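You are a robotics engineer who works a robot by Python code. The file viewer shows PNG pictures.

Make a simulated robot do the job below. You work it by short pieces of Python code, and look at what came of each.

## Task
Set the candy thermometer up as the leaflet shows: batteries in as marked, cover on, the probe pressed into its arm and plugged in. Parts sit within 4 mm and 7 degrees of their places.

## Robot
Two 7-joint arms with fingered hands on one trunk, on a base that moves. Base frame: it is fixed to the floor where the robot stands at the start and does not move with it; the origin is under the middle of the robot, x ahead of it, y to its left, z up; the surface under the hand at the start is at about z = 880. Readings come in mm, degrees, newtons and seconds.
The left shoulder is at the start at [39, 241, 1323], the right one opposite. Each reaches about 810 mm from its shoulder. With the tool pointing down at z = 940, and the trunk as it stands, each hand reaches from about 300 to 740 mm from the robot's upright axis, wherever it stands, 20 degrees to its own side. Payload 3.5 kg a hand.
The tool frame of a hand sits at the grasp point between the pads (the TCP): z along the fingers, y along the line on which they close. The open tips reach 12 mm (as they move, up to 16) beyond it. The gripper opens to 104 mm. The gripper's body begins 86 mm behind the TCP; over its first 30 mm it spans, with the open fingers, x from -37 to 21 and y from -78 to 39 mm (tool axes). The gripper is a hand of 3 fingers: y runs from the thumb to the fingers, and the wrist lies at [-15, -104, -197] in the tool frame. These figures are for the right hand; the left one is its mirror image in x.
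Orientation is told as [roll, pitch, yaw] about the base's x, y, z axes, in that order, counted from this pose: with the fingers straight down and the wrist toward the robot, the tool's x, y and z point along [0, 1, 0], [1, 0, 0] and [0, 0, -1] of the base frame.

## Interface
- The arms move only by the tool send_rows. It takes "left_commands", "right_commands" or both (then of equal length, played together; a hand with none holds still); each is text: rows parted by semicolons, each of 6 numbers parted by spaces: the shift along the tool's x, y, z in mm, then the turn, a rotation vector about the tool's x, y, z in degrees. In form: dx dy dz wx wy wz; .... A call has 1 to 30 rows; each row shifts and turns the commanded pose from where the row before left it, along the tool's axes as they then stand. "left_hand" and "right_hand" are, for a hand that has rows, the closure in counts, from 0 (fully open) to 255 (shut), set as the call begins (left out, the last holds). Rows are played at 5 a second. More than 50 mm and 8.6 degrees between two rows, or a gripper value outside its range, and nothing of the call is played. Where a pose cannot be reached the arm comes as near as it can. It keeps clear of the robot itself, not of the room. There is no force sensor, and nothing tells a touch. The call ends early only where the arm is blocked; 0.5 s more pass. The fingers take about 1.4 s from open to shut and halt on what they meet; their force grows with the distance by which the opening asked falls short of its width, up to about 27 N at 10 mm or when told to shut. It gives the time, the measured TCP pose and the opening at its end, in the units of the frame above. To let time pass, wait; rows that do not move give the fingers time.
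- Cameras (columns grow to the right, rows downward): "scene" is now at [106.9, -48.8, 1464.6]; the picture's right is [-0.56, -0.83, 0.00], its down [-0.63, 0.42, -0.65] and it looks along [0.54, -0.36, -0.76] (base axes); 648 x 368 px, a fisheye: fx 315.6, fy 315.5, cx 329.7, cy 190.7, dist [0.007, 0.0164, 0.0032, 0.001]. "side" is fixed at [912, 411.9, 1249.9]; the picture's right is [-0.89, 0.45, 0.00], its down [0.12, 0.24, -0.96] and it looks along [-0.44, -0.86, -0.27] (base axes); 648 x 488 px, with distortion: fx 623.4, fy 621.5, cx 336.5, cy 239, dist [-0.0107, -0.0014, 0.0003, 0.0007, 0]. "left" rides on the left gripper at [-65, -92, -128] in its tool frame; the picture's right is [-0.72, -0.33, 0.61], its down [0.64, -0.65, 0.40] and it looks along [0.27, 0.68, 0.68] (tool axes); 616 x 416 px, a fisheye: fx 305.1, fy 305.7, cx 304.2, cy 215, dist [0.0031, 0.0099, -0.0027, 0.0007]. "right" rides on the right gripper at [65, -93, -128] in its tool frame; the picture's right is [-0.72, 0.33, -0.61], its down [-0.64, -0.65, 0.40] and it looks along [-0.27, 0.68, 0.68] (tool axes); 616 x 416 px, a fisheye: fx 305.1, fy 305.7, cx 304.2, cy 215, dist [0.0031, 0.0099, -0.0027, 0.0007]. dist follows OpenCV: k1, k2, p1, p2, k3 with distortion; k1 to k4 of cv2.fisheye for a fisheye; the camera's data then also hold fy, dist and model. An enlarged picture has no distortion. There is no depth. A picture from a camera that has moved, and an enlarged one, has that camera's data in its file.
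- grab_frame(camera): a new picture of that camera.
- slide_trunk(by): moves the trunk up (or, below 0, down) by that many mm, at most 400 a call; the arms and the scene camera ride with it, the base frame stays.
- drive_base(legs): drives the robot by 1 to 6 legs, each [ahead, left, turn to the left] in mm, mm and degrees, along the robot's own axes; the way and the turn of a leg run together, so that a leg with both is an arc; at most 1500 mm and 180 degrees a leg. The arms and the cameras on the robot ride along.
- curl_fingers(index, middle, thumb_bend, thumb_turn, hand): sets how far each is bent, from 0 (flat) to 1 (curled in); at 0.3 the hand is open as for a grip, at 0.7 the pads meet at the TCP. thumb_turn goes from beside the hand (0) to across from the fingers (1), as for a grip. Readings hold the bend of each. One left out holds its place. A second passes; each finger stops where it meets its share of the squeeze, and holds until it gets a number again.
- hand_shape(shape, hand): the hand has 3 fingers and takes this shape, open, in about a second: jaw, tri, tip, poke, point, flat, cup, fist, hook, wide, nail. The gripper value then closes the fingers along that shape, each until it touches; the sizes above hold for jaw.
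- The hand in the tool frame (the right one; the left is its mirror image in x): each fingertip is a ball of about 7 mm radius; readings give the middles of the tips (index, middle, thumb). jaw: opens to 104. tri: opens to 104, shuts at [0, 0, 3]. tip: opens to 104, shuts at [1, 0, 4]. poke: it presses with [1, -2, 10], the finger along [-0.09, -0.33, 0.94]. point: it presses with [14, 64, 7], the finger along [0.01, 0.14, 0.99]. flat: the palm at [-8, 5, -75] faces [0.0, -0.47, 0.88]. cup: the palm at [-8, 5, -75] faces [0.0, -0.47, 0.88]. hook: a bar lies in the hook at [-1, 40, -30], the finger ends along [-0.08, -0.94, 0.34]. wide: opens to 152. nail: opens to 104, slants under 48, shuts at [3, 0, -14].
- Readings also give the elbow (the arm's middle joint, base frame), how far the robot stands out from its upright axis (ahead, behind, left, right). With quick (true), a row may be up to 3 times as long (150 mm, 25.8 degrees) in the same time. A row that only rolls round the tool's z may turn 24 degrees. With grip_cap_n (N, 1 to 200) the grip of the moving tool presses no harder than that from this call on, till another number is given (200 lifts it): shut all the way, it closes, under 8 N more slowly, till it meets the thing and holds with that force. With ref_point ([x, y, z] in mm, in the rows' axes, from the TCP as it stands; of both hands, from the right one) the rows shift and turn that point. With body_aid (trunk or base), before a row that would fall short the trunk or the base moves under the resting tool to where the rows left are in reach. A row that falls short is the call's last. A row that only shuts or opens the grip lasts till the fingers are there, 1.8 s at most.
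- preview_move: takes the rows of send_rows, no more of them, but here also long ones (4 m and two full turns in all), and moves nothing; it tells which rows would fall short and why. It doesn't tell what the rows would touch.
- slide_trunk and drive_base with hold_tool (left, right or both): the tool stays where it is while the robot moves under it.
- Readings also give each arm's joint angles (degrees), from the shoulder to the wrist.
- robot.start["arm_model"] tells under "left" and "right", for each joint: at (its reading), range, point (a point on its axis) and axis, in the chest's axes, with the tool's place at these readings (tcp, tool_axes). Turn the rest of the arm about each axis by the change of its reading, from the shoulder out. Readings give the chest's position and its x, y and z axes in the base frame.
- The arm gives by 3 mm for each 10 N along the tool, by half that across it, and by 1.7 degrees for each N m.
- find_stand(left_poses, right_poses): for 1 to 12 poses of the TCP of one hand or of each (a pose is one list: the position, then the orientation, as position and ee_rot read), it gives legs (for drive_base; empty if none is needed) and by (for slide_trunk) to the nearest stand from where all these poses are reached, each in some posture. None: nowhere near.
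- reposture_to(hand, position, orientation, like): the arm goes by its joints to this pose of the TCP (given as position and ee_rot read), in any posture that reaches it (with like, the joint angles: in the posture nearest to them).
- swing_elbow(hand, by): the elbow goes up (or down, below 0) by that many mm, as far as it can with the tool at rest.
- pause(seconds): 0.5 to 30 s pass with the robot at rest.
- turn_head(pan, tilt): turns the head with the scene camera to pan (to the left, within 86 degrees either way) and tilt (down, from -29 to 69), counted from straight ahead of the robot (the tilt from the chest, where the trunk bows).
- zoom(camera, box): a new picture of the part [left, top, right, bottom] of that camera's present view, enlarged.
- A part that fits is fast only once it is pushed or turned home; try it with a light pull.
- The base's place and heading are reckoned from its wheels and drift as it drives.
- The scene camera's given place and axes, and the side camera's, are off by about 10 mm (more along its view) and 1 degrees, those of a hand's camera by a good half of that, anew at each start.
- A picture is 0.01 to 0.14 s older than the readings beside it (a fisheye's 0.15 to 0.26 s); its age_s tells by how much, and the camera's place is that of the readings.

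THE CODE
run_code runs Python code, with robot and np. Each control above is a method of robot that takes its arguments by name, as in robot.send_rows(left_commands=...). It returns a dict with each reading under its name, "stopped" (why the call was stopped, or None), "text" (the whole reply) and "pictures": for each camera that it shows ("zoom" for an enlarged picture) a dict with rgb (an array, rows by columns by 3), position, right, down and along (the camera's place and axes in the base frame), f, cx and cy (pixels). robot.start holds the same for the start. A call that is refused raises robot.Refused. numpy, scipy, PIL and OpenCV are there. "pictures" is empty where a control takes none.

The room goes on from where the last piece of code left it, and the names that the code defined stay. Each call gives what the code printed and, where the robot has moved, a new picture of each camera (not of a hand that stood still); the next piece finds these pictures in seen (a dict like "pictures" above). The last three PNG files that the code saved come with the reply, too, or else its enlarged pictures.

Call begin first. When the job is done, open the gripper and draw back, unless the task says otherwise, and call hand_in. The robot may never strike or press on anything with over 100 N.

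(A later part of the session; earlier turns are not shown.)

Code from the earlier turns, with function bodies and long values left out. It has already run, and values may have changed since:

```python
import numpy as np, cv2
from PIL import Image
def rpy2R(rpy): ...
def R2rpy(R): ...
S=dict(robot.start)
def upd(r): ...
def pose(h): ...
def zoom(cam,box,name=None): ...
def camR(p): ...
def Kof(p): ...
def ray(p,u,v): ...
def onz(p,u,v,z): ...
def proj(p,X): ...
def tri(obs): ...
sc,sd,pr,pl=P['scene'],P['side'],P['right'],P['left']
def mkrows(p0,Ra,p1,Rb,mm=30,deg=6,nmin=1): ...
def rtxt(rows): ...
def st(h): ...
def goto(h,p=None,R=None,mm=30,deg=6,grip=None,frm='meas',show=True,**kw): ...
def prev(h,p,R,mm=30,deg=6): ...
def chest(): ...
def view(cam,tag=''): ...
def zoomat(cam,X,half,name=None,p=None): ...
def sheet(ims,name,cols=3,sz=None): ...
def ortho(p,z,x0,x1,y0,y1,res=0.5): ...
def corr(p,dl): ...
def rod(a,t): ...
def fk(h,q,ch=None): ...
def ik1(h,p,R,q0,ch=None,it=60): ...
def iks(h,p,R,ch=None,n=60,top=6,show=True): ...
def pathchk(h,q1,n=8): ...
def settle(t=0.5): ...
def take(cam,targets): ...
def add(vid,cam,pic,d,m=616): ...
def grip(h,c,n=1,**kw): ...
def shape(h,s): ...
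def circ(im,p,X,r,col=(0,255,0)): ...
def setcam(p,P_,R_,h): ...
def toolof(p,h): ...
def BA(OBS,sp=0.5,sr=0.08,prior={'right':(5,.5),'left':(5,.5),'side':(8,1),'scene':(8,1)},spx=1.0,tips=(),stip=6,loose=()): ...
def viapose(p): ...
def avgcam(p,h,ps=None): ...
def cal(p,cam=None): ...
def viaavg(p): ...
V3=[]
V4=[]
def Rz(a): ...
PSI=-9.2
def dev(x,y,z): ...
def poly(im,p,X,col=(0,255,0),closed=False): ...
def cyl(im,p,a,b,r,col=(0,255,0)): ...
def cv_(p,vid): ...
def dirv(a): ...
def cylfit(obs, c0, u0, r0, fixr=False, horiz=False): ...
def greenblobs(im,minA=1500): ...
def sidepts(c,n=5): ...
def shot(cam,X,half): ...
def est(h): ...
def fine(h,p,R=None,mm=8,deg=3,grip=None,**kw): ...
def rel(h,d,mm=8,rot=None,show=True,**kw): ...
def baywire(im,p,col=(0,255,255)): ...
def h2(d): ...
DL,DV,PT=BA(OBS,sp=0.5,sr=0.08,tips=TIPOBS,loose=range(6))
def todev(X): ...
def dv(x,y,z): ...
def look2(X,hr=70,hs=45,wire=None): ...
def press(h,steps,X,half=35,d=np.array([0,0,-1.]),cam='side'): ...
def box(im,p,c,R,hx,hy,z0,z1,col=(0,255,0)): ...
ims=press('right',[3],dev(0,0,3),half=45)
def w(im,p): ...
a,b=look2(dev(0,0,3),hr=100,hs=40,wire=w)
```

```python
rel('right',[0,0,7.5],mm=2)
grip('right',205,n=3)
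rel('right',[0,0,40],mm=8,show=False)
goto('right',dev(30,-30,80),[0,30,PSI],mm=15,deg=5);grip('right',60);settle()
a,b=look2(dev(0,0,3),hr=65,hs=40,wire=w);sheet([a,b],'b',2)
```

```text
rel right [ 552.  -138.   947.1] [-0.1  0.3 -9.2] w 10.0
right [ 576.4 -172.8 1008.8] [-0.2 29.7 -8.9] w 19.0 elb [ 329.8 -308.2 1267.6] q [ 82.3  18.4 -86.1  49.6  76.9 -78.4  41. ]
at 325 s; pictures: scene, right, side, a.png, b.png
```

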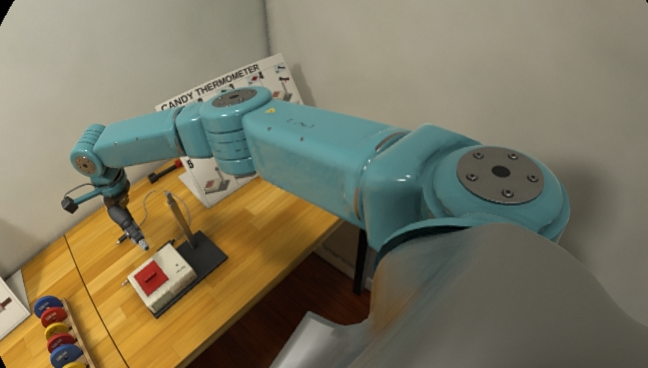

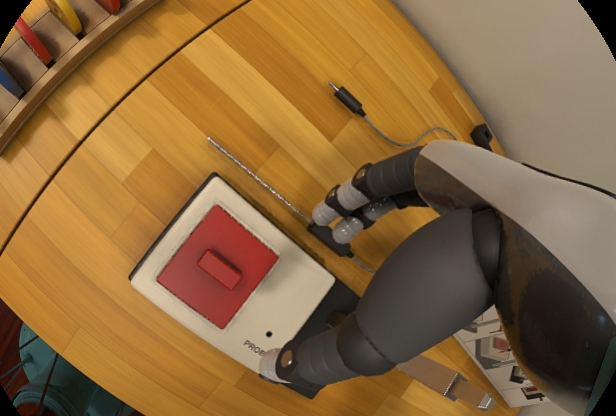

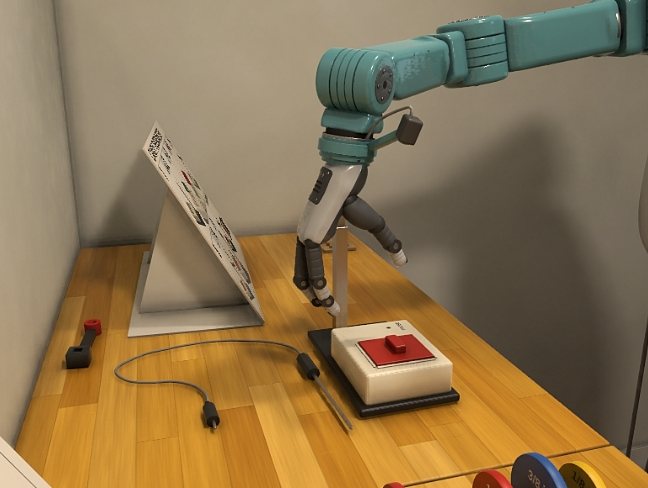

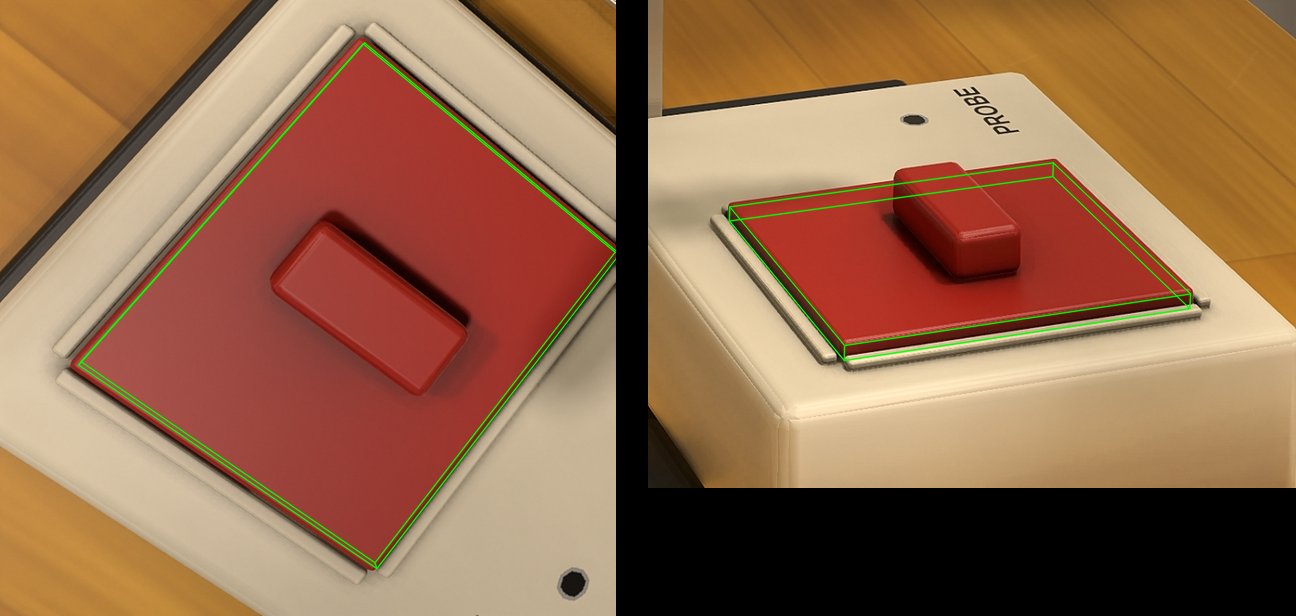

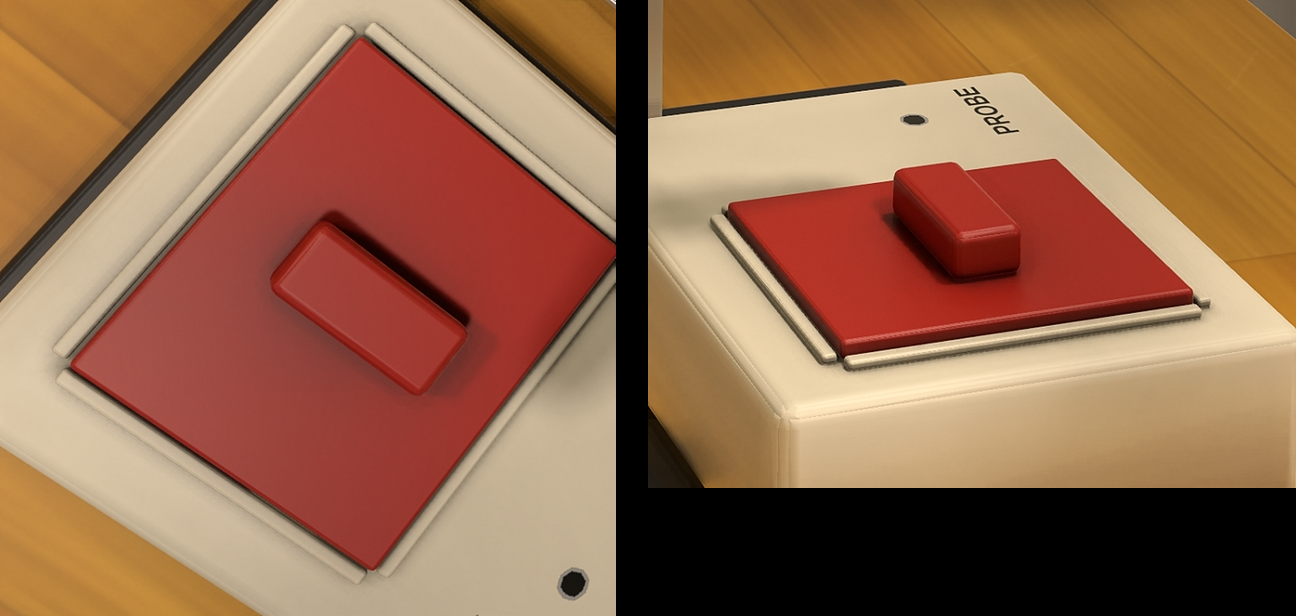

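```python
ARM=np.array([860,-410,890.]);POST=np.array([560,-268,1055.]);PRB=np.array([620,-210,888.]);PLG=np.array([760,-160,888.])
goto('right',[560,-150,1120],[0,10,-15],mm=30);settle()
V5=[]
for p,rpy in[([640,-170,1130],[0,0,-30]),([660,-150,1020],[0,-10,-20]),([520,-230,1150],[0,0,-20])]:
    if p[2]==1150: goto('right',[600,-130,1150],[0,0,-20],mm=30)
    goto('right',p,rpy,mm=30);settle(1)
    V5.append([shot('right',X,hf) for X,hf in[(ARM,50),(POST,45),(PRB,70),(PLG,45)]])
sa=shot('side',ARM,50);sp=shot('side',POST,30)
sheet([v[0] for v in V5]+[sa],'a',2);sheet([v[1] for v in V5]+[sp],'b',2)
```

```text
right [ 559.6 -150.2 1121.5] [  0.2  10.  -15.5] w 82.9 elb [ 316.2 -365.7 1325.9] q [ 95.   29.9 -89.8  87.2  65.7 -83.3  74.2]
right [ 641.2 -170.4 1128.1] [ -0.3   0.2 -30.2] w 82.9 elb [ 335.1 -312.4 1325.9] q [ 95.   19.6 -91.4  66.7  55.6 -82.6  79.7]
right [ 660.3 -149.9 1020.4] [  0.1  -9.9 -20.4] w 82.9 elb [ 329.4 -303.5 1272.8] q [  84.6   17.5 -100.2   66.6   38.4  -65.8   88. ]
not in view right 478.26542075148734 424.6264183331198
right [ 599.4 -129.4 1149.4] [  0.   0. -20.] w 82.9 elb [ 325.4 -331.6 1337.1] q [ 97.2  22.8 -90.7  81.6  57.2 -84.4  80.3]
right [ 520.2 -229.6 1149.9] [  0.1  -0.1 -20. ] w 82.9 elb [ 263.7 -441.3 1343.8] q [ 99.3  47.3 -92.  110.3  57.9 -86.4  83.9]
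at 335 s; pictures: scene, right, side, a.png, b.png
```

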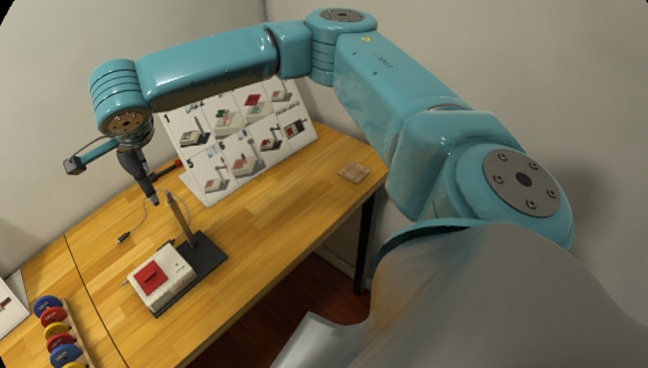

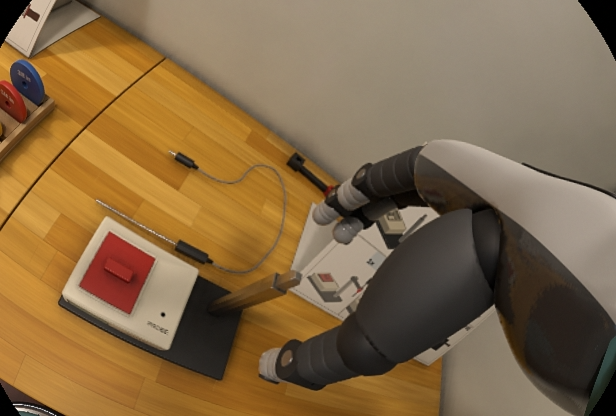

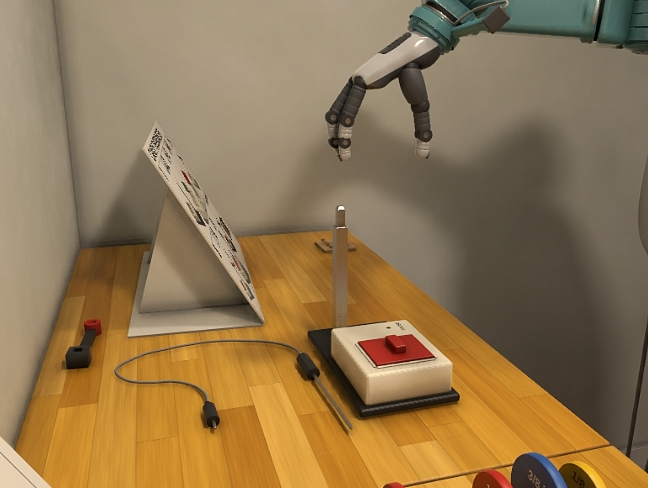

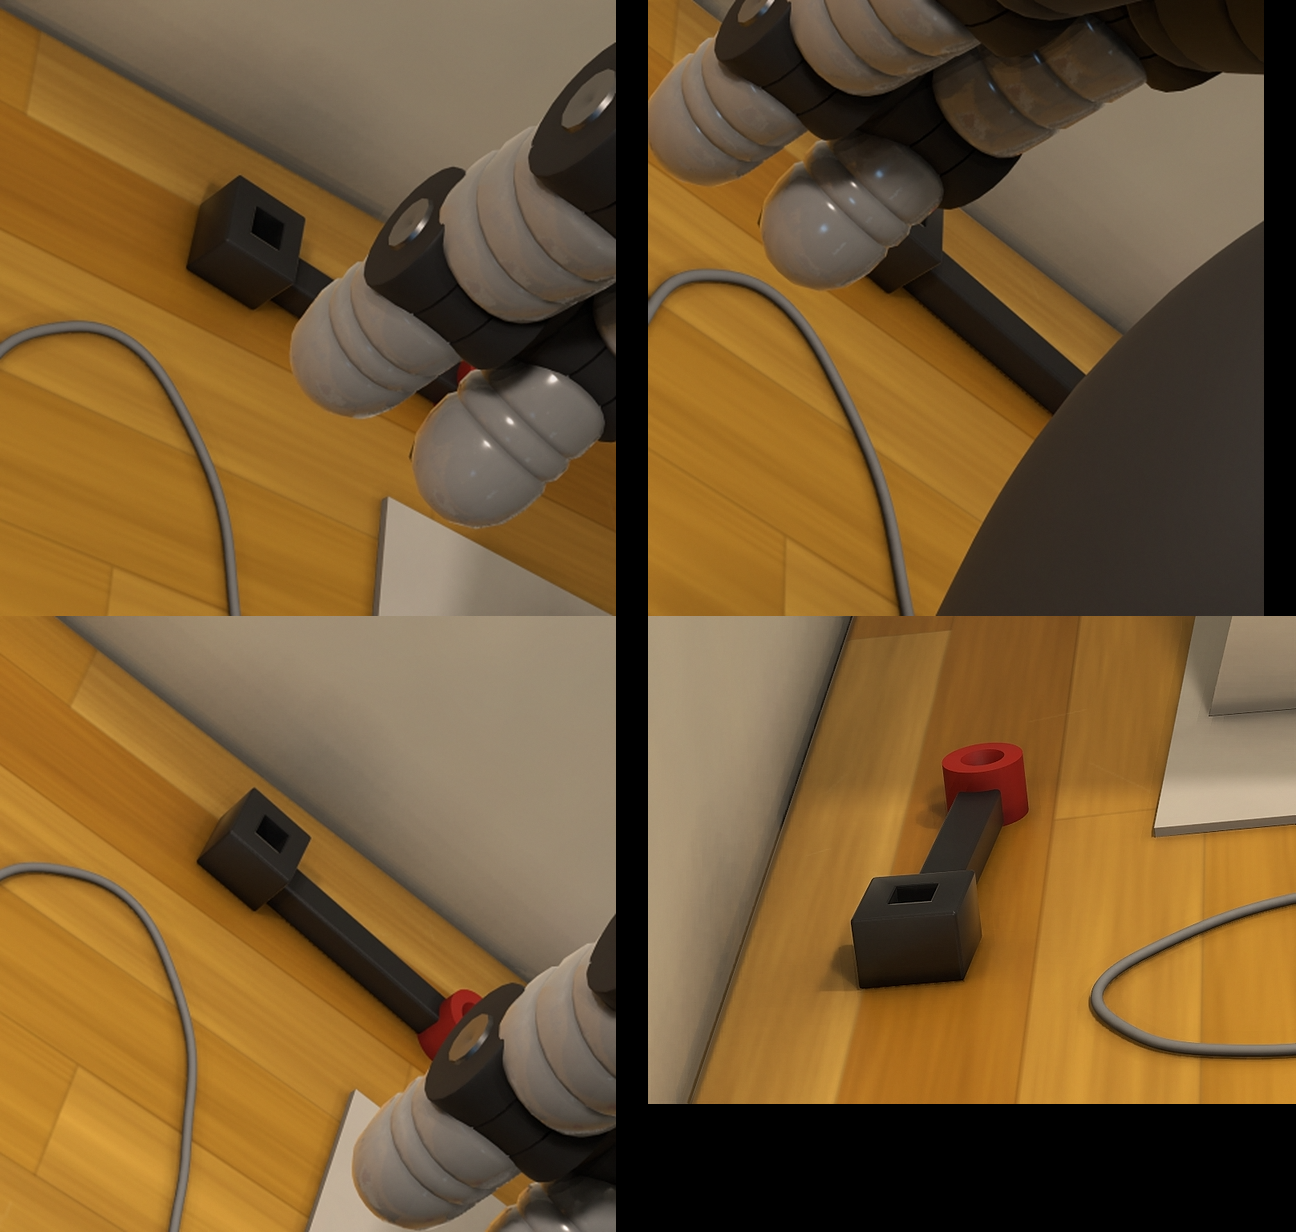

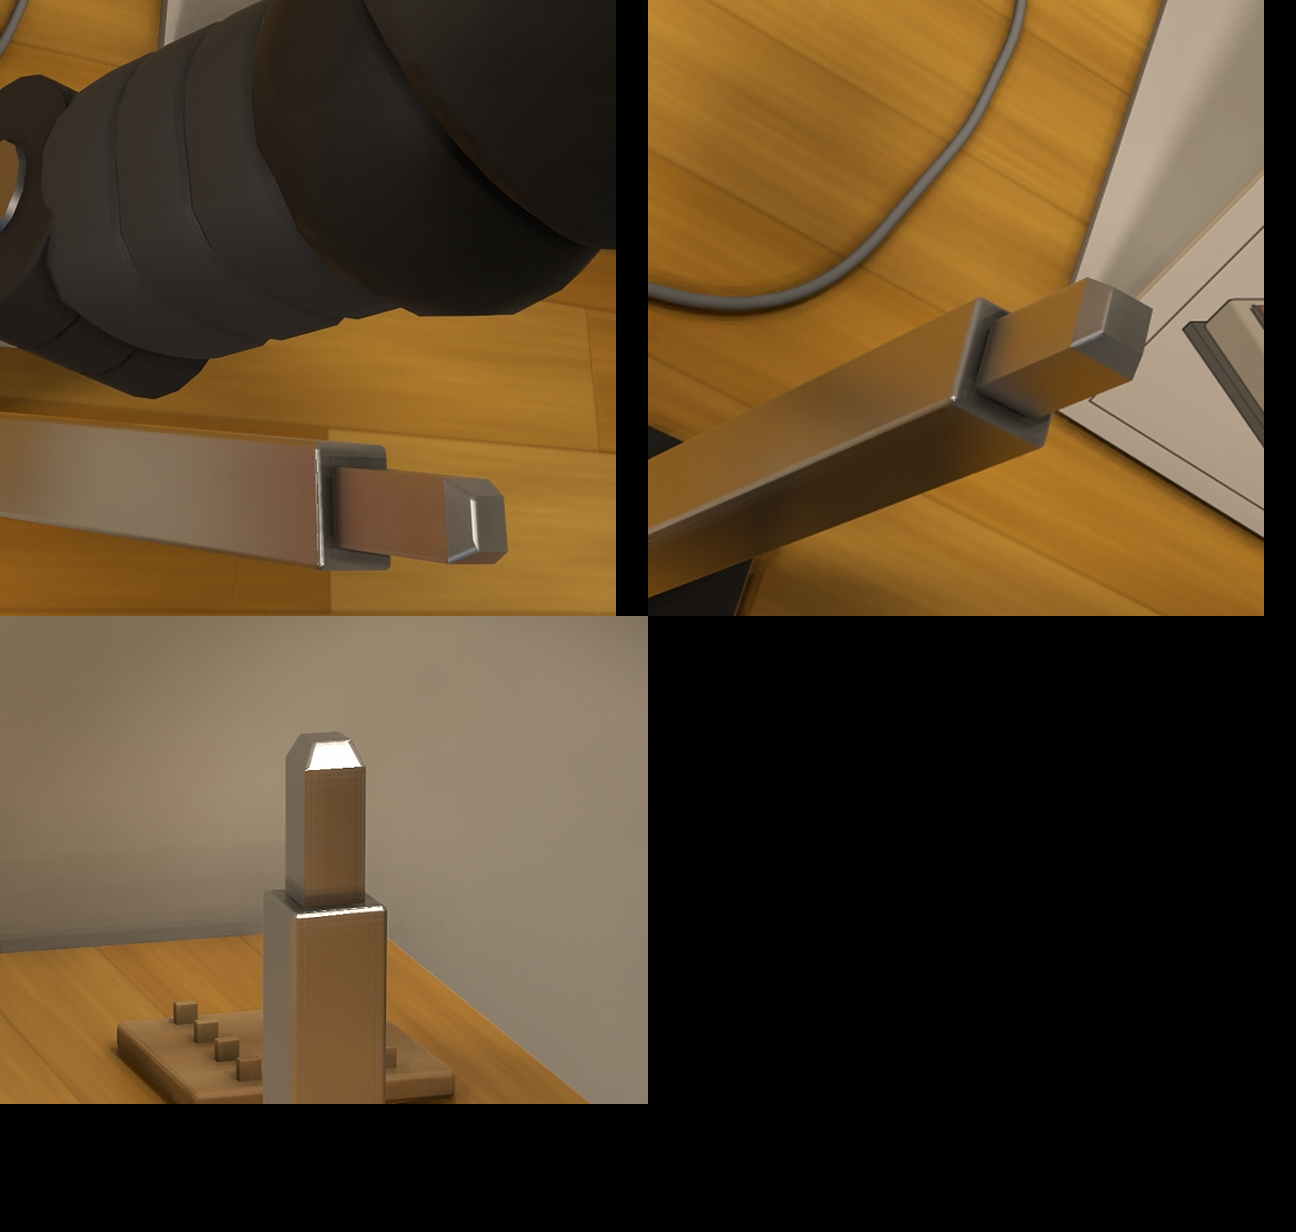

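```python
A0,A2=V5[0][0],V5[2][0]
cor=[tri([(A0,*p),(A2,q[0],q[1]-616),(sa,s[0]-648,s[1]-616)]) for p,q,s in zip([(240,176),(304,217),(293,277),(226,238),(268,228)],[(254,788),(308,835),(287,880),(232,833),(271,833)],[(852,919),(872,878),(975,871),(957,912),(913,894)])]
for c in cor:print(c)
print('ring',onz(sa,982-648,758-616,897),onz(sa,982-648,758-616,900),tri([(sa,982-648,758-616),(A2,468,1005-616)]))
print('edge',onz(sa,690-648,1103-616,880),onz(sa,850-648,1,880),onz(A2,65,4,880),onz(A2,515,980-616,880))
print('leaf foot',onz(sa,1155-648,830-616,882),onz(A2,356,1090-616,882))
P0,P2=V5[0][1],V5[2][1]
pt=tri([(P0,490,522),(P2,1128-648,323),(sp,324,736-616)]);print('post tip',pt,todev(pt[0]))
for o in([(P0,319,446),(P2,980-648,298),(sp,297,915-616)],[(P0,322,569),(P2,955-648,399),(sp,386,908-616)],[(P0,390,568),(P2,1045-648,445)]):
    t=tri(o);print(t,todev(t[0]))
zl=shot('side',[740,-410,1080],70);zr=shot('scene',[770,-410,1100],60)
sheet([v[2] for v in V5]+[v[3] for v in V5],'a',3);sheet([zl],'b')
```

```text
(array([ 891.4, -364.2,  899.1]), [1.0, 0.8, 0.2])
(array([ 884.7, -387.5,  899.4]), [1.3, 1.0, 0.3])
(array([ 860.5, -380.2,  899.8]), [1.5, 0.7, 0.9])
(array([ 867.3, -357.4,  899. ]), [0.9, 0.4, 0.5])
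(array([ 876.1, -372.7,  899.4]), [1.3, 1.0, 0.4])
ring [ 849.1 -463.8  897. ] [ 849.7 -456.3  900. ] (array([ 849.9, -457.8,  900. ]), [0.6, 0.6])
edge [ 932.8 -318.4  880. ] [ 871.9 -654.9  880. ] [ 936.7 -294.1  880. ] [ 896.1 -499.1  880. ]
leaf foot [ 808.2 -424.4  882. ] [ 808.4 -426.3  882. ]
post tip (array([ 555.3, -271.2, 1075.7]), [0.5, 0.6, 0.3]) [  24.8 -130.5  146.6]
(array([ 563.7, -264.5, 1049.5]), [0.8, 0.5, 0.4]) [  32.  -122.6  120.4]
(array([ 548.8, -262.5, 1049.4]), [0.7, 0.4, 0.4]) [  17.  -123.   120.3]
(array([ 546.4, -276.5, 1050.6]), [0.3, 0.3]) [  16.8 -137.2  121.5]
at 335 s; pictures: a.png, b.png
```

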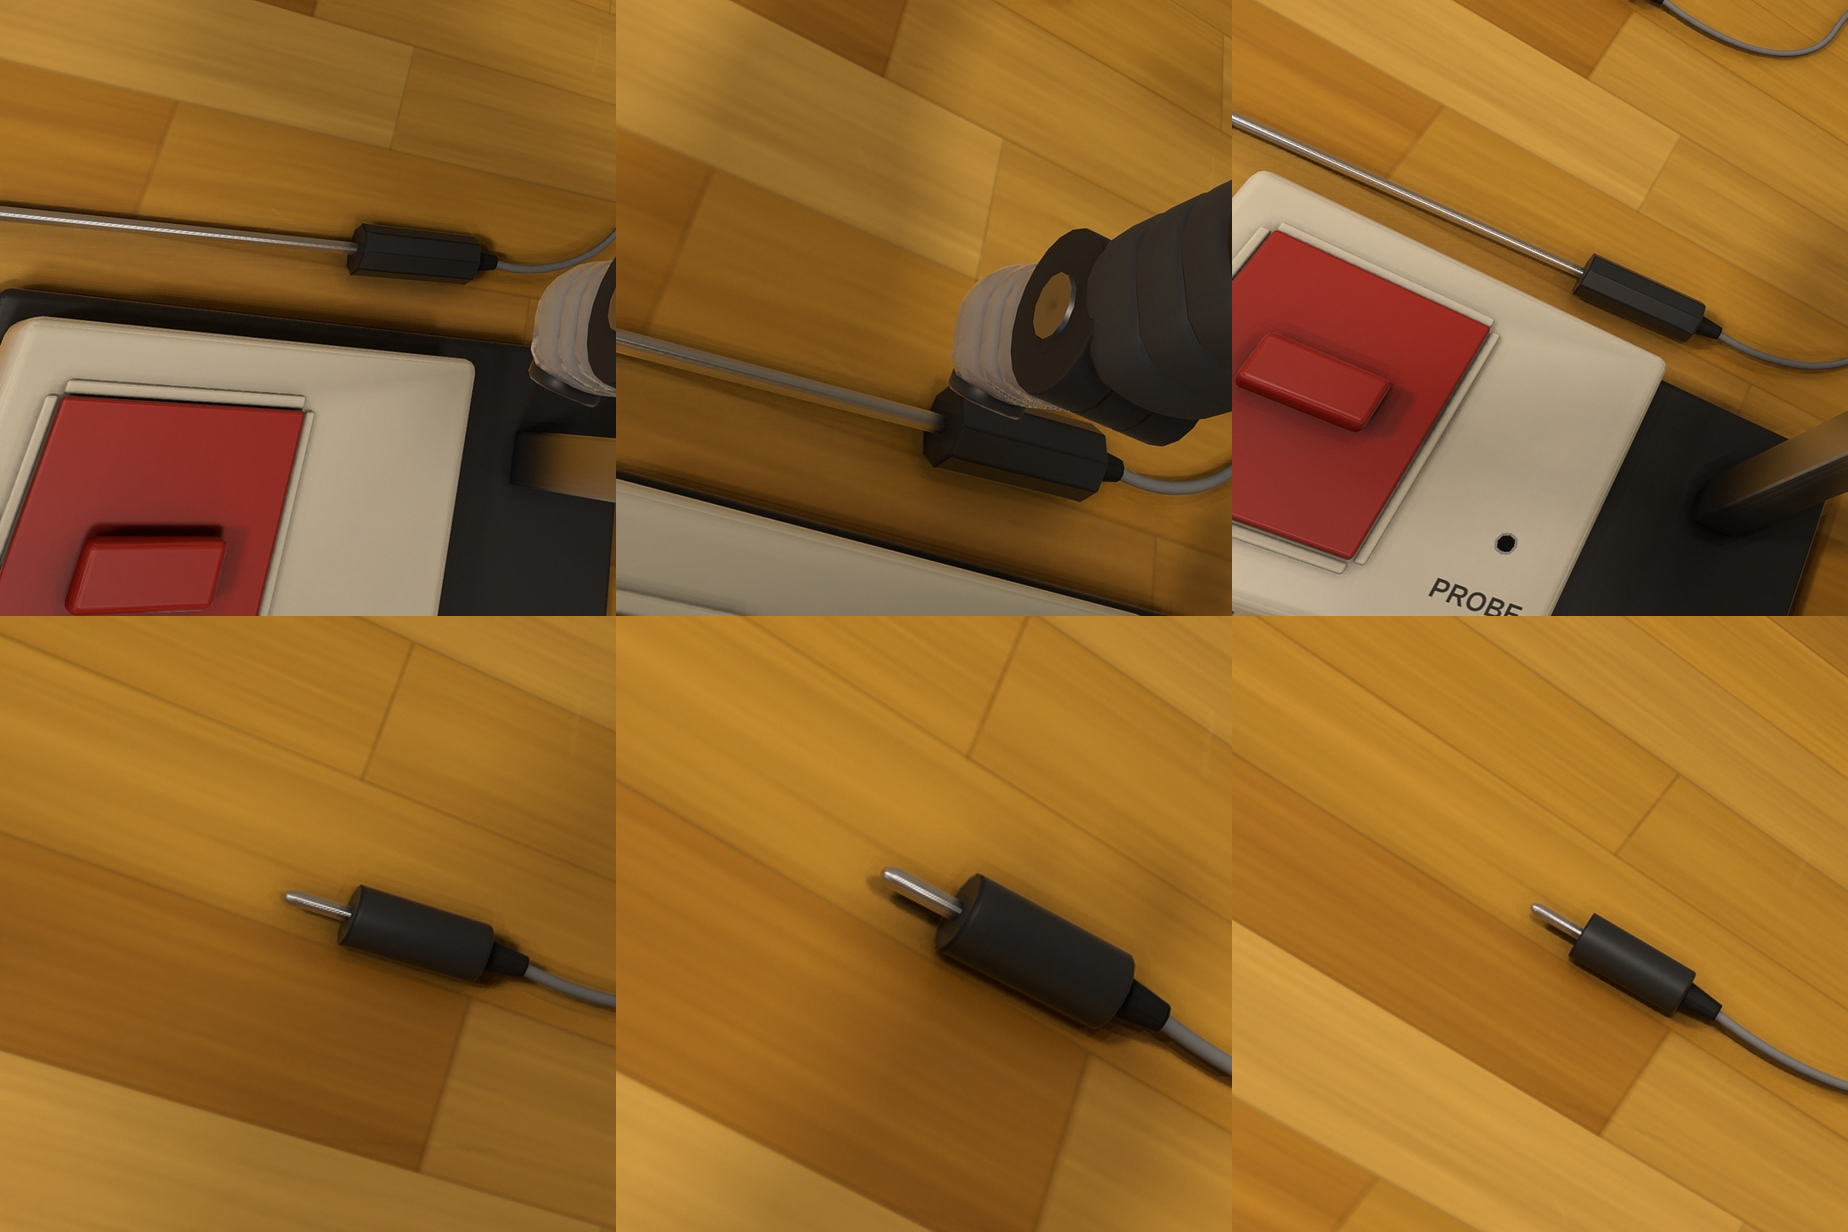

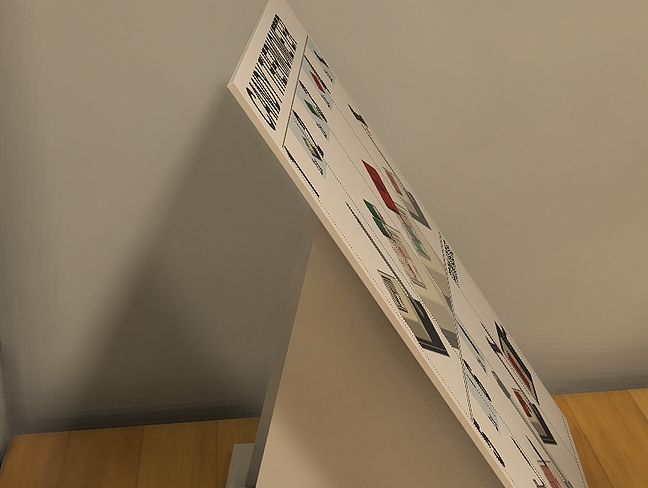

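```python
sdc=corr(sd,DL['side'])
o,d=ray(sdc,66,100);n=np.array([np.sin(np.radians(10)),np.cos(np.radians(10)),0]);t=((np.array([252,-790,0])-o)@n)/(d@n);Cn=o+t*d;print('corner',Cn)
nb=np.array([np.cos(np.radians(10)),-np.sin(np.radians(10)),0]);print('wall off',Cn@nb,'edge',np.array([932.8,-318.4,0])@nb,np.array([871.9,-654.9,0])@nb,'block',np.array([876,-372.5,0])@nb)
print('legs',onz(sc,272,362,0),onz(sc,258,366,0),onz(sc,205,318,840),onz(sc,427,290,0))
zc=shot('side',[Cn[0],Cn[1],950],80)
print('probe front',tri([(V5[0][2],354,248),(V5[1][2],938-616,424),(V5[2][2],1583-1232,273)]))
print('probe relief end',tri([(V5[0][2],497,263),(V5[1][2],1122-616,469),(V5[2][2],1721-1232,333)]))
print('plug tip',tri([(V5[0][3],286,896-616),(V5[1][3],882-616,873-616),(V5[2][3],1531-1232,906-616)]))
print('plug front',tri([(V5[0][3],351,915-616),(V5[1][3],960-616,911-616),(V5[2][3],1582-1232,934-616)]))
print('plug relief end',tri([(V5[0][3],528,969-616),(V5[1][3],1166-616,1021-616),(V5[2][3],1718-1232,1013-616)]))
r=robot.find_stand(right_poses=[[876,-372,895,-15,-10,-17],[876,-372,1000,-15,-10,-17],[555,-271,1100,-15,-10,-9]]);print(r['text'])
zb=shot('left',[100,0,500],200)
sheet([zc,zb],'a',2)
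```

```text
corner [ 820.8 -890.3 1183.3]
wall off 962.9437355454859 edge 973.9182517789382 972.3760714054168 block 927.3755378196258
legs [449.5  33.3   0. ] [465.3  98.5   0. ] [404.6  66.1 840. ] [ 321.1 -787.7    0. ]
probe front (array([ 625.9, -201.4,  887.9]), [0.5, 0.0, 0.4])
probe relief end (array([ 619.2, -256.3,  890.9]), [0.6, 0.3, 0.7])
plug tip (array([ 762.8, -142.7,  888.8]), [0.9, 0.1, 1.0])
plug front (array([ 761.3, -156.4,  889.2]), [0.7, 0.2, 0.8])
plug relief end (array([ 756. , -195.9,  890.2]), [1.0, 0.1, 0.9])
legs: [[150.0, -150.0, 0.0], [0.0, 0.0, 15.0]]
by: -200.0
at 335 s; pictures: scene, side, a.png
```

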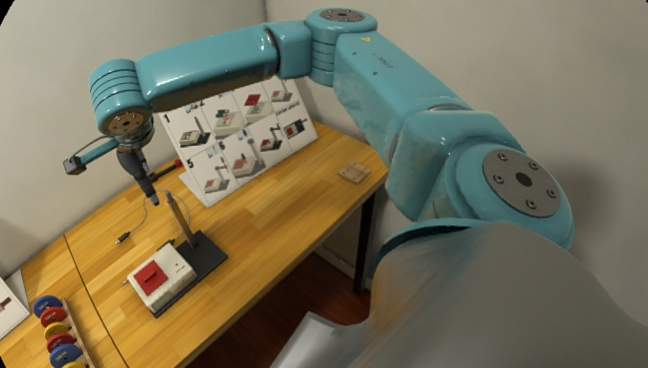

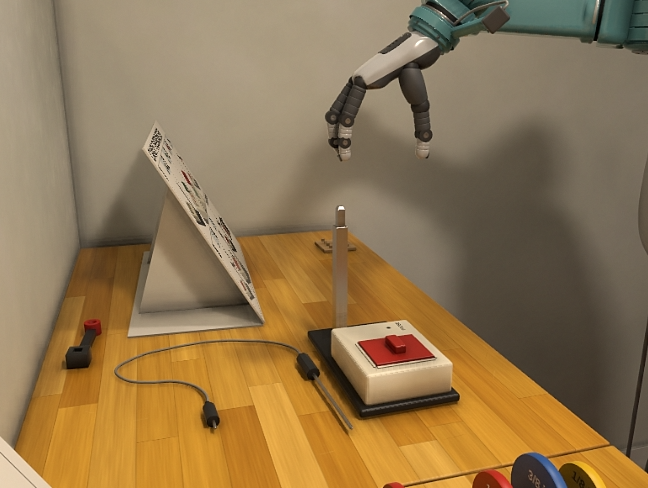

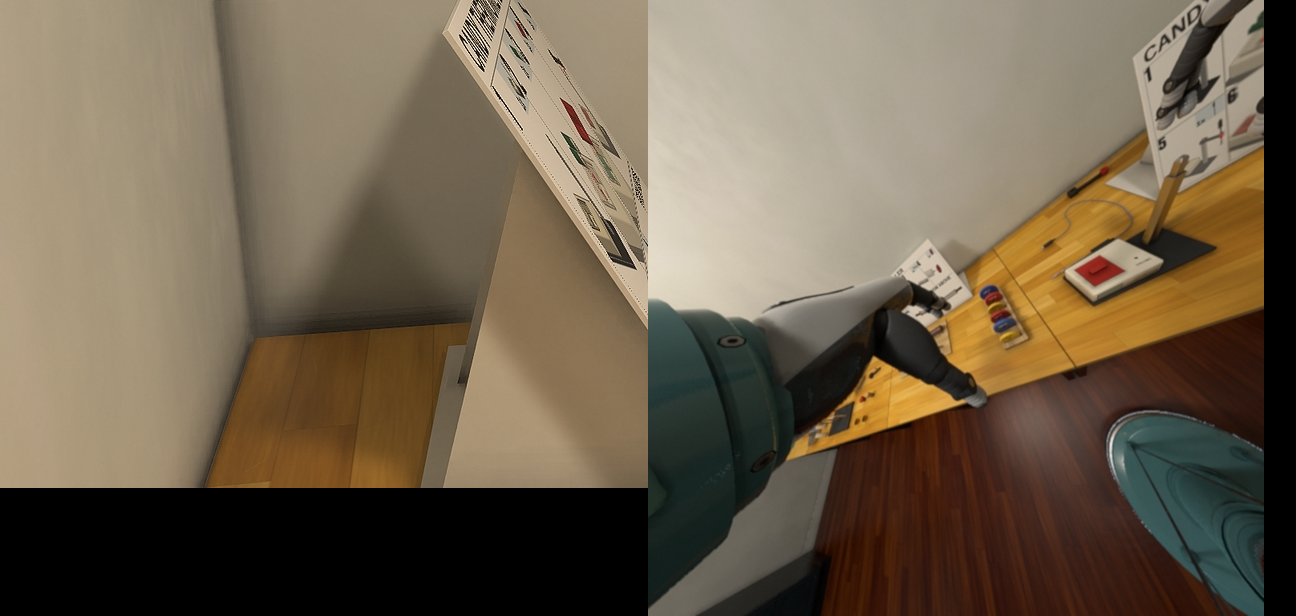

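```python
print(todev(onz(V5[0][2],473,364,928)),todev(onz(V5[0][2],22,320,928)),todev(onz(V5[2][2],433,364,928)),todev(onz(V5[2][2],30,172,928)))
z=cal(V3[1]['z'][0]);print('front',todev(onz(z,1125-616,380,928)),'plate',todev(onz(z,1000-616,320,890)))
z=cal(V4[3]['z'][0]);print('front-left',todev(onz(z,770-616,1203-616,928)),'plate',todev(onz(z,690-616,1218-616,890)),todev(onz(z,722-616,660-616,890)))
print('plate end',todev(onz(V5[2][2],1828-1232,480,890)),todev(onz(V5[2][2],1790-1232,612,890)))
print(todev([625.9,-201.4,887.9]),todev([619.2,-256.3,890.9]),todev(PT['ptip']))
goto('right',[540,-150,1130],[0,0,PSI],mm=30)
shape('right','wide');grip('right',55);print(S['right_gripper_width'],S['right_fingertips'])
goto('right',dev(0,-20,60),[0,0,PSI],mm=25);settle()
a,b=look2(dev(0,-20,20),hr=150,hs=90)
```

```text
[ 50.1 -84.   -1.2] [50.  45.1 -1.2] [ 49.1 -82.9  -1.2] [48.9 44.1 -1.2]
front [-50.6 -84.1  -1.2] plate [-59.7 -63.6 -39.2]
front-left [-51.1  43.6  -1.2] plate [-58.8  50.4 -39.2] [ 59.   49.2 -39.2]
plate end [  50.7 -167.7  -39.2] [   1.1 -170.1  -39.2]
[ 83.3 -50.4 -41.3] [  85.5 -105.6  -38.3] [ 78.1  74.4 -42.2]
right [ 541.1 -151.7 1127.6] [-0.1  0.1 -9.4] w 82.9 elb [ 300.8 -398.  1327.7] q [ 95.6  36.  -91.6 103.1  55.6 -81.4  79.4]
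121.6 [[6.1, 65.3, -0.8], [-11.0, 66.1, -0.2], [1.3, -67.4, -2.2]]
right [ 547.8 -158.3  990.7] [-0.1  0.  -9.4] w 120.8 elb [ 299.5 -386.1 1262.6] q [ 81.4  34.  -98.8  95.8  40.2 -68.8  85.4]
at 340 s; pictures: scene, right, side, a.png
```

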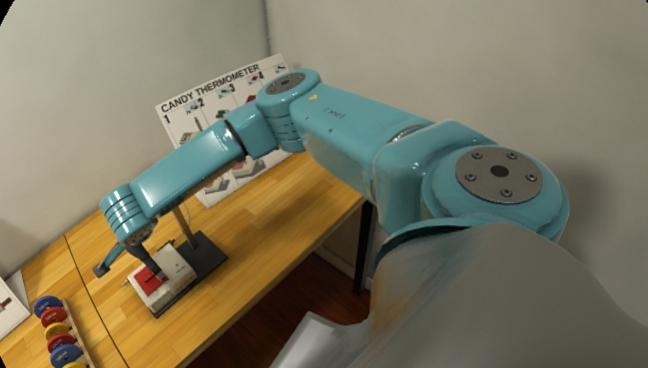

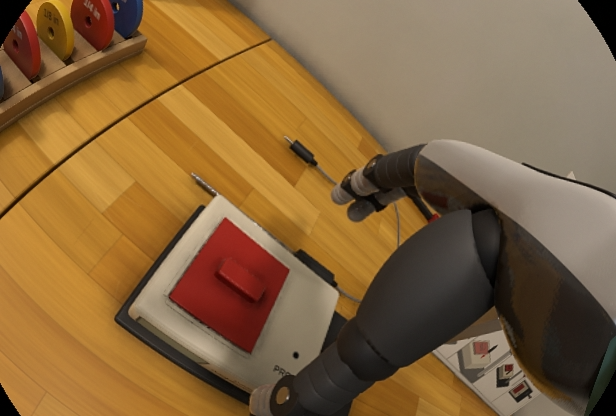

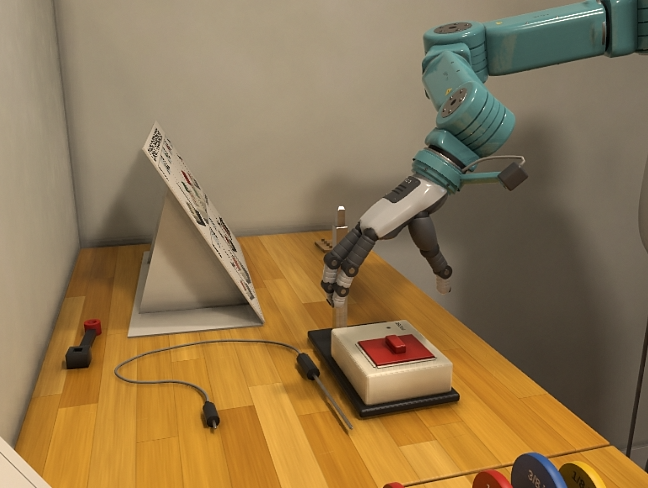

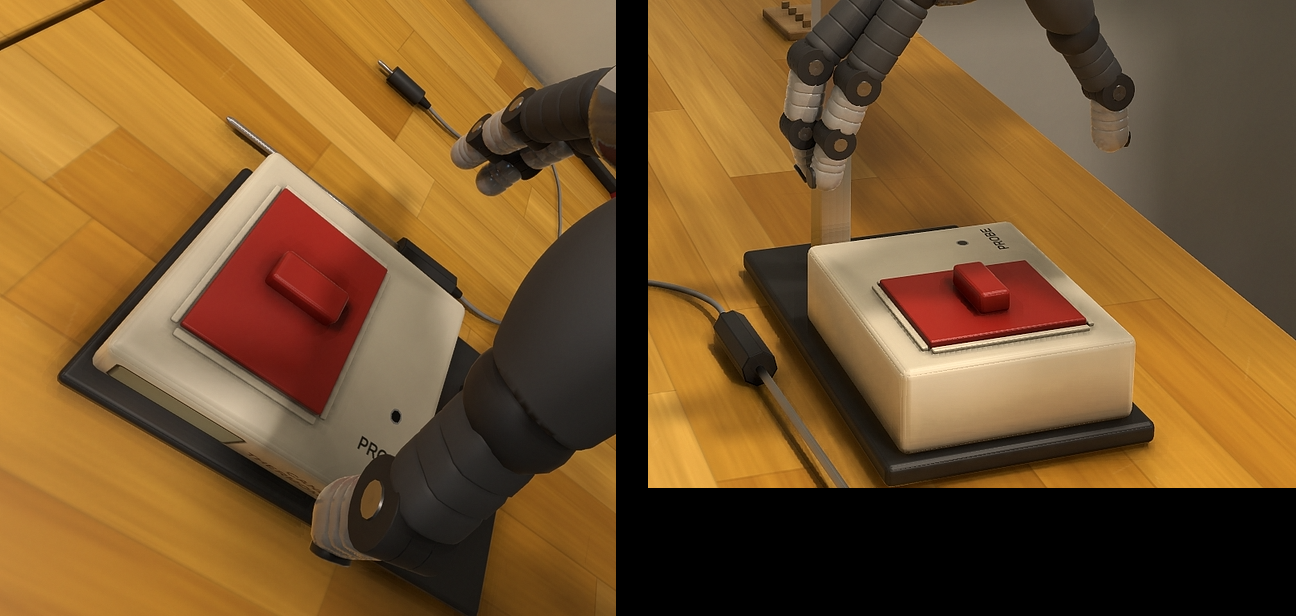

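```python
fine('right',dev(0,-35,20),[0,0,PSI],mm=12)
fine('right',dev(0.5,-35,-14),[0,0,PSI],mm=6)
grip('right',255,n=3,grip_cap_n=18);print(S['right_gripper_width'],S['right_fingertips'])
dd=dv(-18,-43,0);dd/=np.linalg.norm(dd)
ims=[shot('side',dev(0,-40,0),90)]
ims+=press('right',[4,6],dev(0,-40,0),half=90,d=dd);sheet(ims,'a',3)
```

```text
fine right [ 545.6 -172.4  949.8] [-0.  -0.  -8.8] err [-0.5  0.5  0.7] w 120.8
fine right [ 547.1 -173.   915.3] [ 0.1  0.1 -9.4] err [ 0.5 -0.1  0.2] w 120.8
105.5 [[6.0, 60.1, 1.6], [-11.1, 53.9, 4.1], [0.2, -60.1, -0.9]]
cmd 4.0 moved [-2.5 -1.2 -0. ] lag 1.7 [ 0.4  0.8 -9.1] [[7.1, 61.1, 1.9], [-10.9, 55.5, 4.3], [1.4, -59.7, 0.6]]
cmd 10.0 moved [-3.7 -2.2  0.4] lag 6.2 [ 0.5  0.6 -9. ] [[7.5, 61.1, 2.2], [-10.0, 56.2, 4.1], [2.3, -57.8, 1.2]]
at 349 s; pictures: scene, right, side, a.png
```

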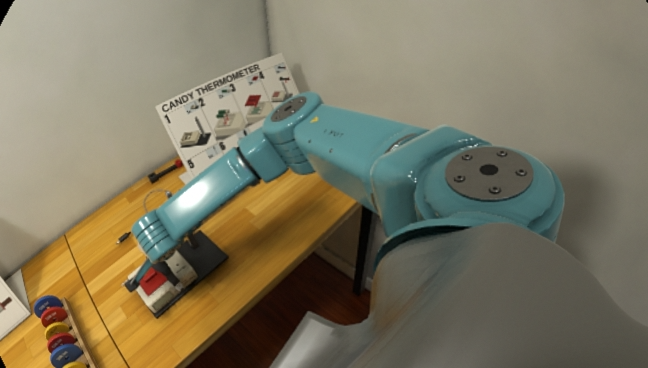

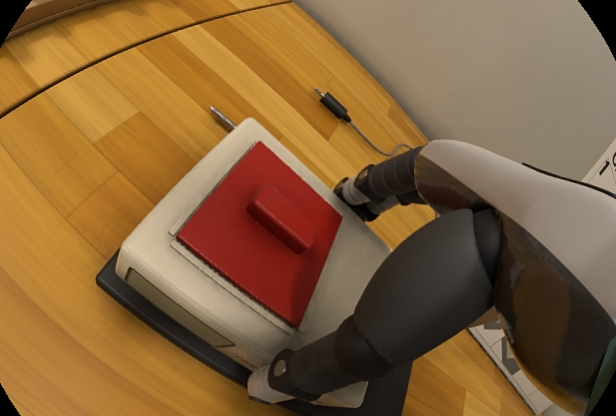

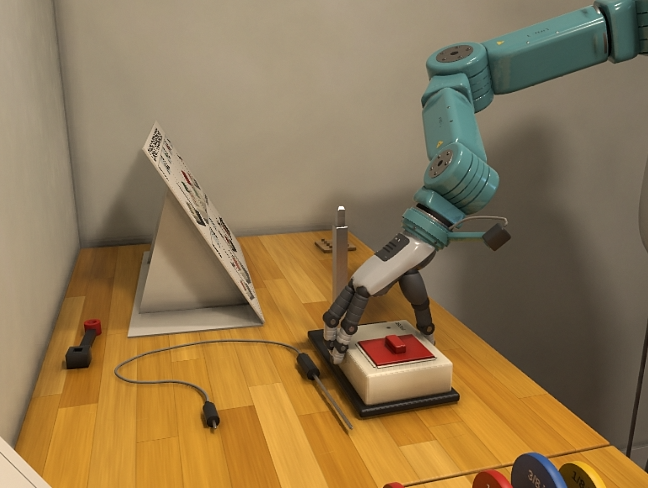

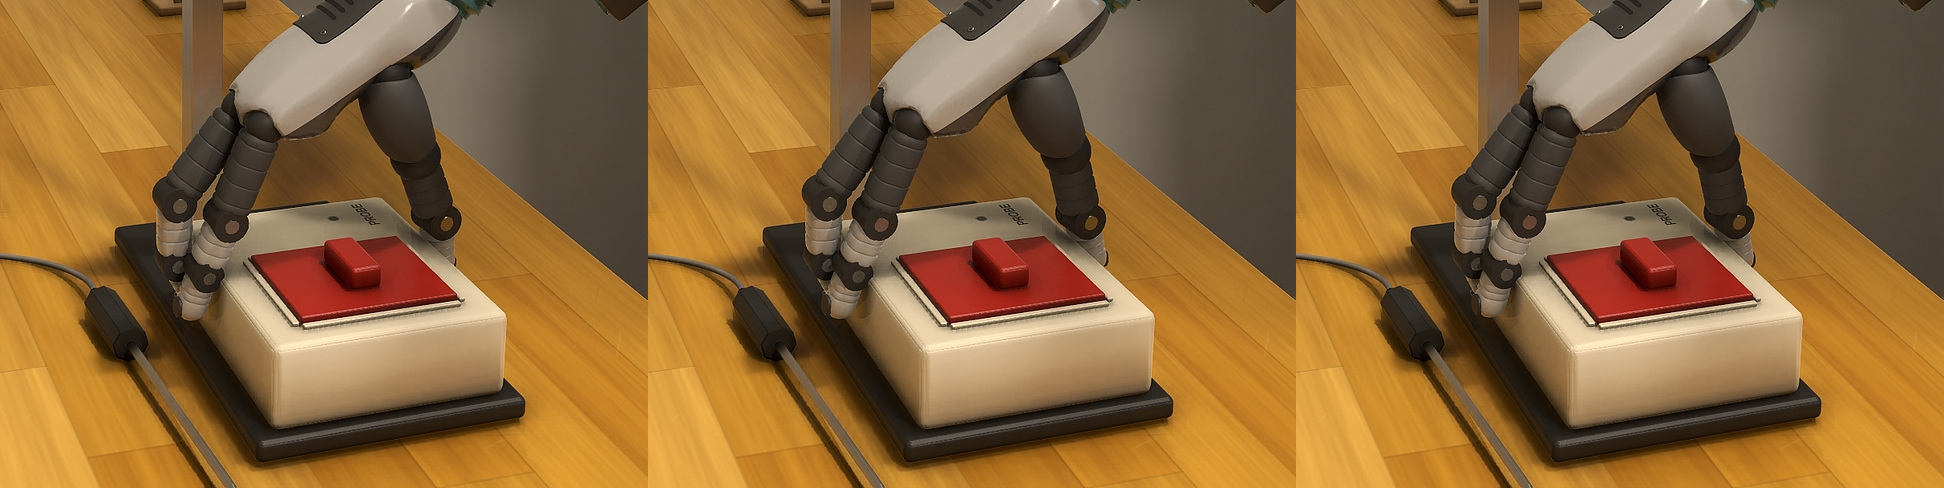

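```python
rel('right',-dd*10,mm=3)
grip('right',50,n=3);print(S['right_gripper_width'])
rel('right',[0,0,90],mm=10)
def w(im,p): box(im,p,dev(0,0,4),Rz(PSI),34.8,30.8,-4,0);box(im,p,dev(0,-19.5,0),Rz(PSI),50.5,64.5,-39,0,(0,255,255))
a,b=look2(dev(20,-30,0),hr=110,hs=90,wire=w)
```

```text
rel right [ 546.9 -174.1  918.8] [ 0.2  0.3 -9.6] w 98.0
122.5
rel right [ 546.7 -173.7 1004.5] [ 0.1  0.1 -9.4] w 122.5
at 355 s; pictures: scene, right, side, a.png
```

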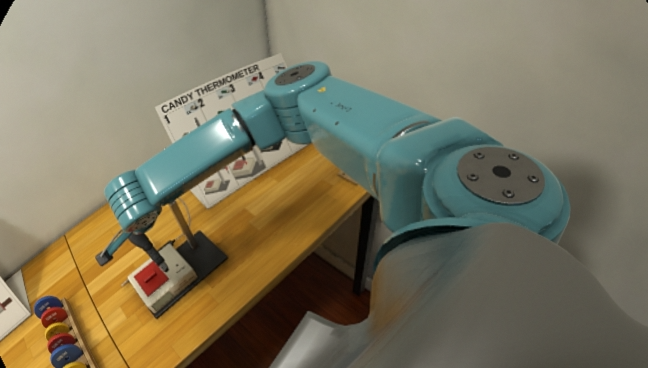

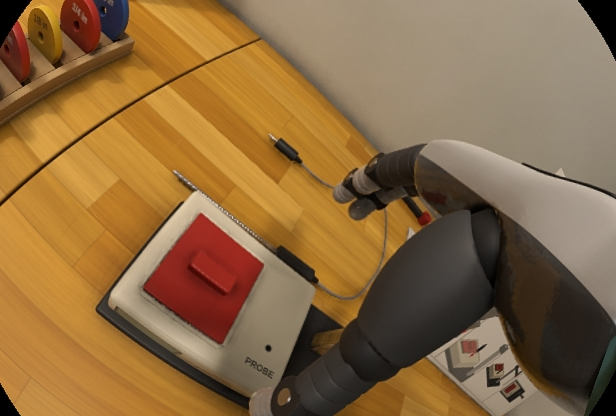

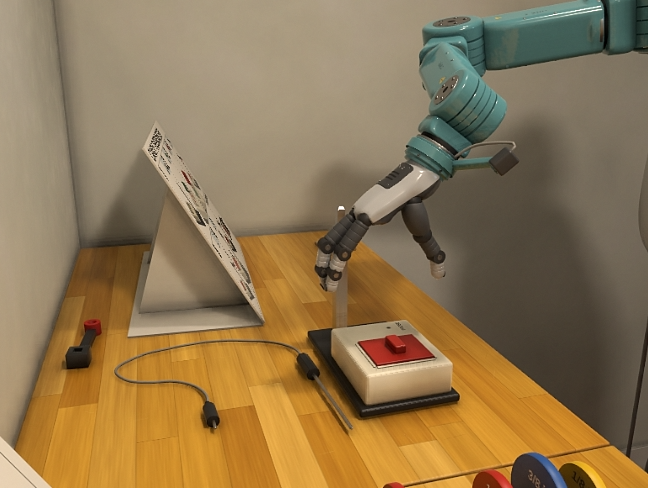

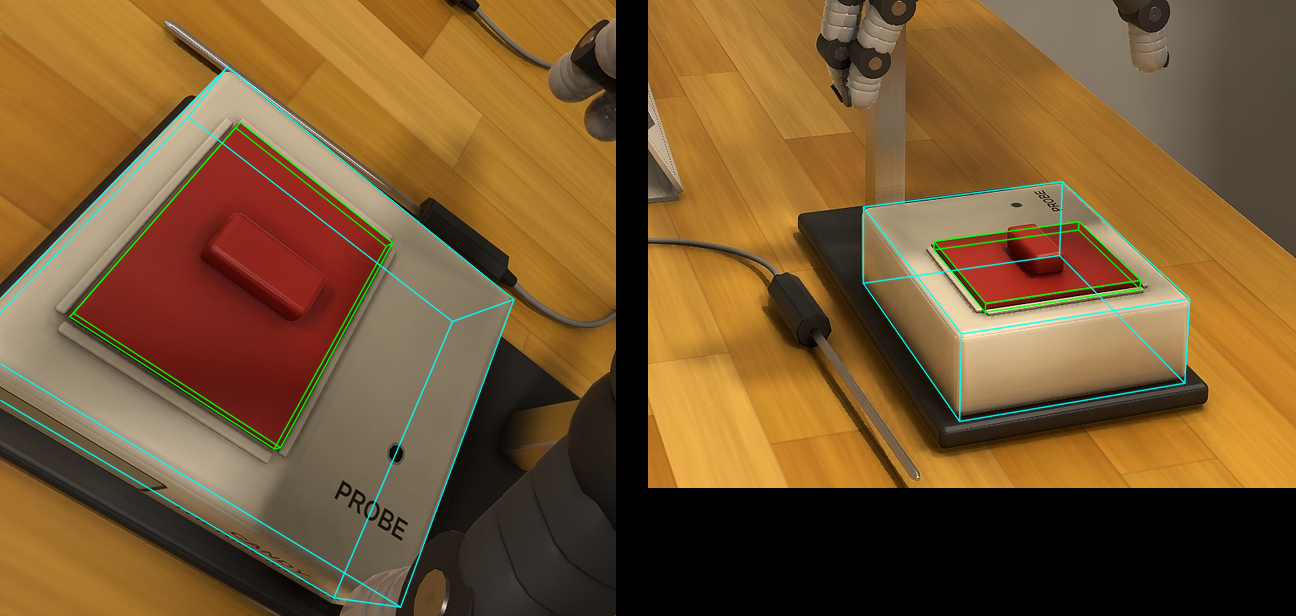

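```python
BT=[np.eye(3),np.zeros(3)]
def pose(h):
    return BT[0]@np.array(S[h+'_position'],float)+BT[1], BT[0]@rpy2R(S[h+'_ee_rot'])
def chest():
    return BT[0]@np.array(S['chest position'],float)+BT[1], BT[0]@np.array(S['chest axes'],float).T
def fixpic(p,cam):
    if cam=='side':return p
    q=dict(p);q['position']=BT[0]@np.array(p['position'])+BT[1]
    for k in('right','down','along'):q[k]=BT[0]@np.array(p[k])
    return q
def grab(cam): return fixpic(robot.grab_frame(camera=cam)['pictures'][cam],cam)
def zoom(cam,box,name=None):
    p=fixpic(robot.zoom(camera=cam,box=[int(b) for b in box])['pictures']['zoom'],cam)
    if name: Image.fromarray(p['rgb']).save(name+'.png')
    return p
def zoomat(cam,X,half,name=None,p=None):
    p=p or grab(cam)
    u,v=proj(corr(p,DL[cam]) if cam in DL else p,X)[0];H,W=p['rgb'].shape[:2]
    if not(0<=u<W and 0<=v<H): print('not in view',cam,u,v);return None
    u=min(max(u,half),W-half);v=min(max(v,half),H-half)
    z=zoom(cam,[u-half,v-half,u+half,v+half],name);z['cam']=cam
    if cam in('left','right'): z['pose']=pose(cam)
    return z
def est(h): return avgcam(grab(h),h,pose(h))['tool']
def st(h):
    P_,R_=pose(h);print(h,P_,R2rpy(R_),'w',S[h+'_gripper_width'],'elb',np.round(S[h+'_elbow']),'q',np.round(S[h+'_joint angles']))
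goto('right',[500,-140,1150],[0,0,-10],mm=30)
shape('right','tip');grip('right',215)
goto('right',[450,-200,1200],[0,0,-20],mm=30)
r=upd(robot.drive_base(legs=[[90,-30,0]]));print(S['robot x, y, heading'],S['stands out'])
r=upd(robot.turn_head(pan=-45,tilt=55))
```

```text
right [ 500.7 -139.3 1149.9] [  0.3  -0.1 -10. ] w 122.5 elb [ 298. -400. 1342.] q [ 98.  37. -91. 112.  58. -88.  86.]
right [ 449.  -200.8 1197.7] [ -0.2  -0.3 -20. ] w 17.0 elb [ 260. -444. 1364.] q [103.  47. -87. 124.  64. -99.  93.]
[90.8, -30.3, -0.2] [526.0, 240.0, 492.0, 506.0]
at 364 s; pictures: scene, right, left, side
```

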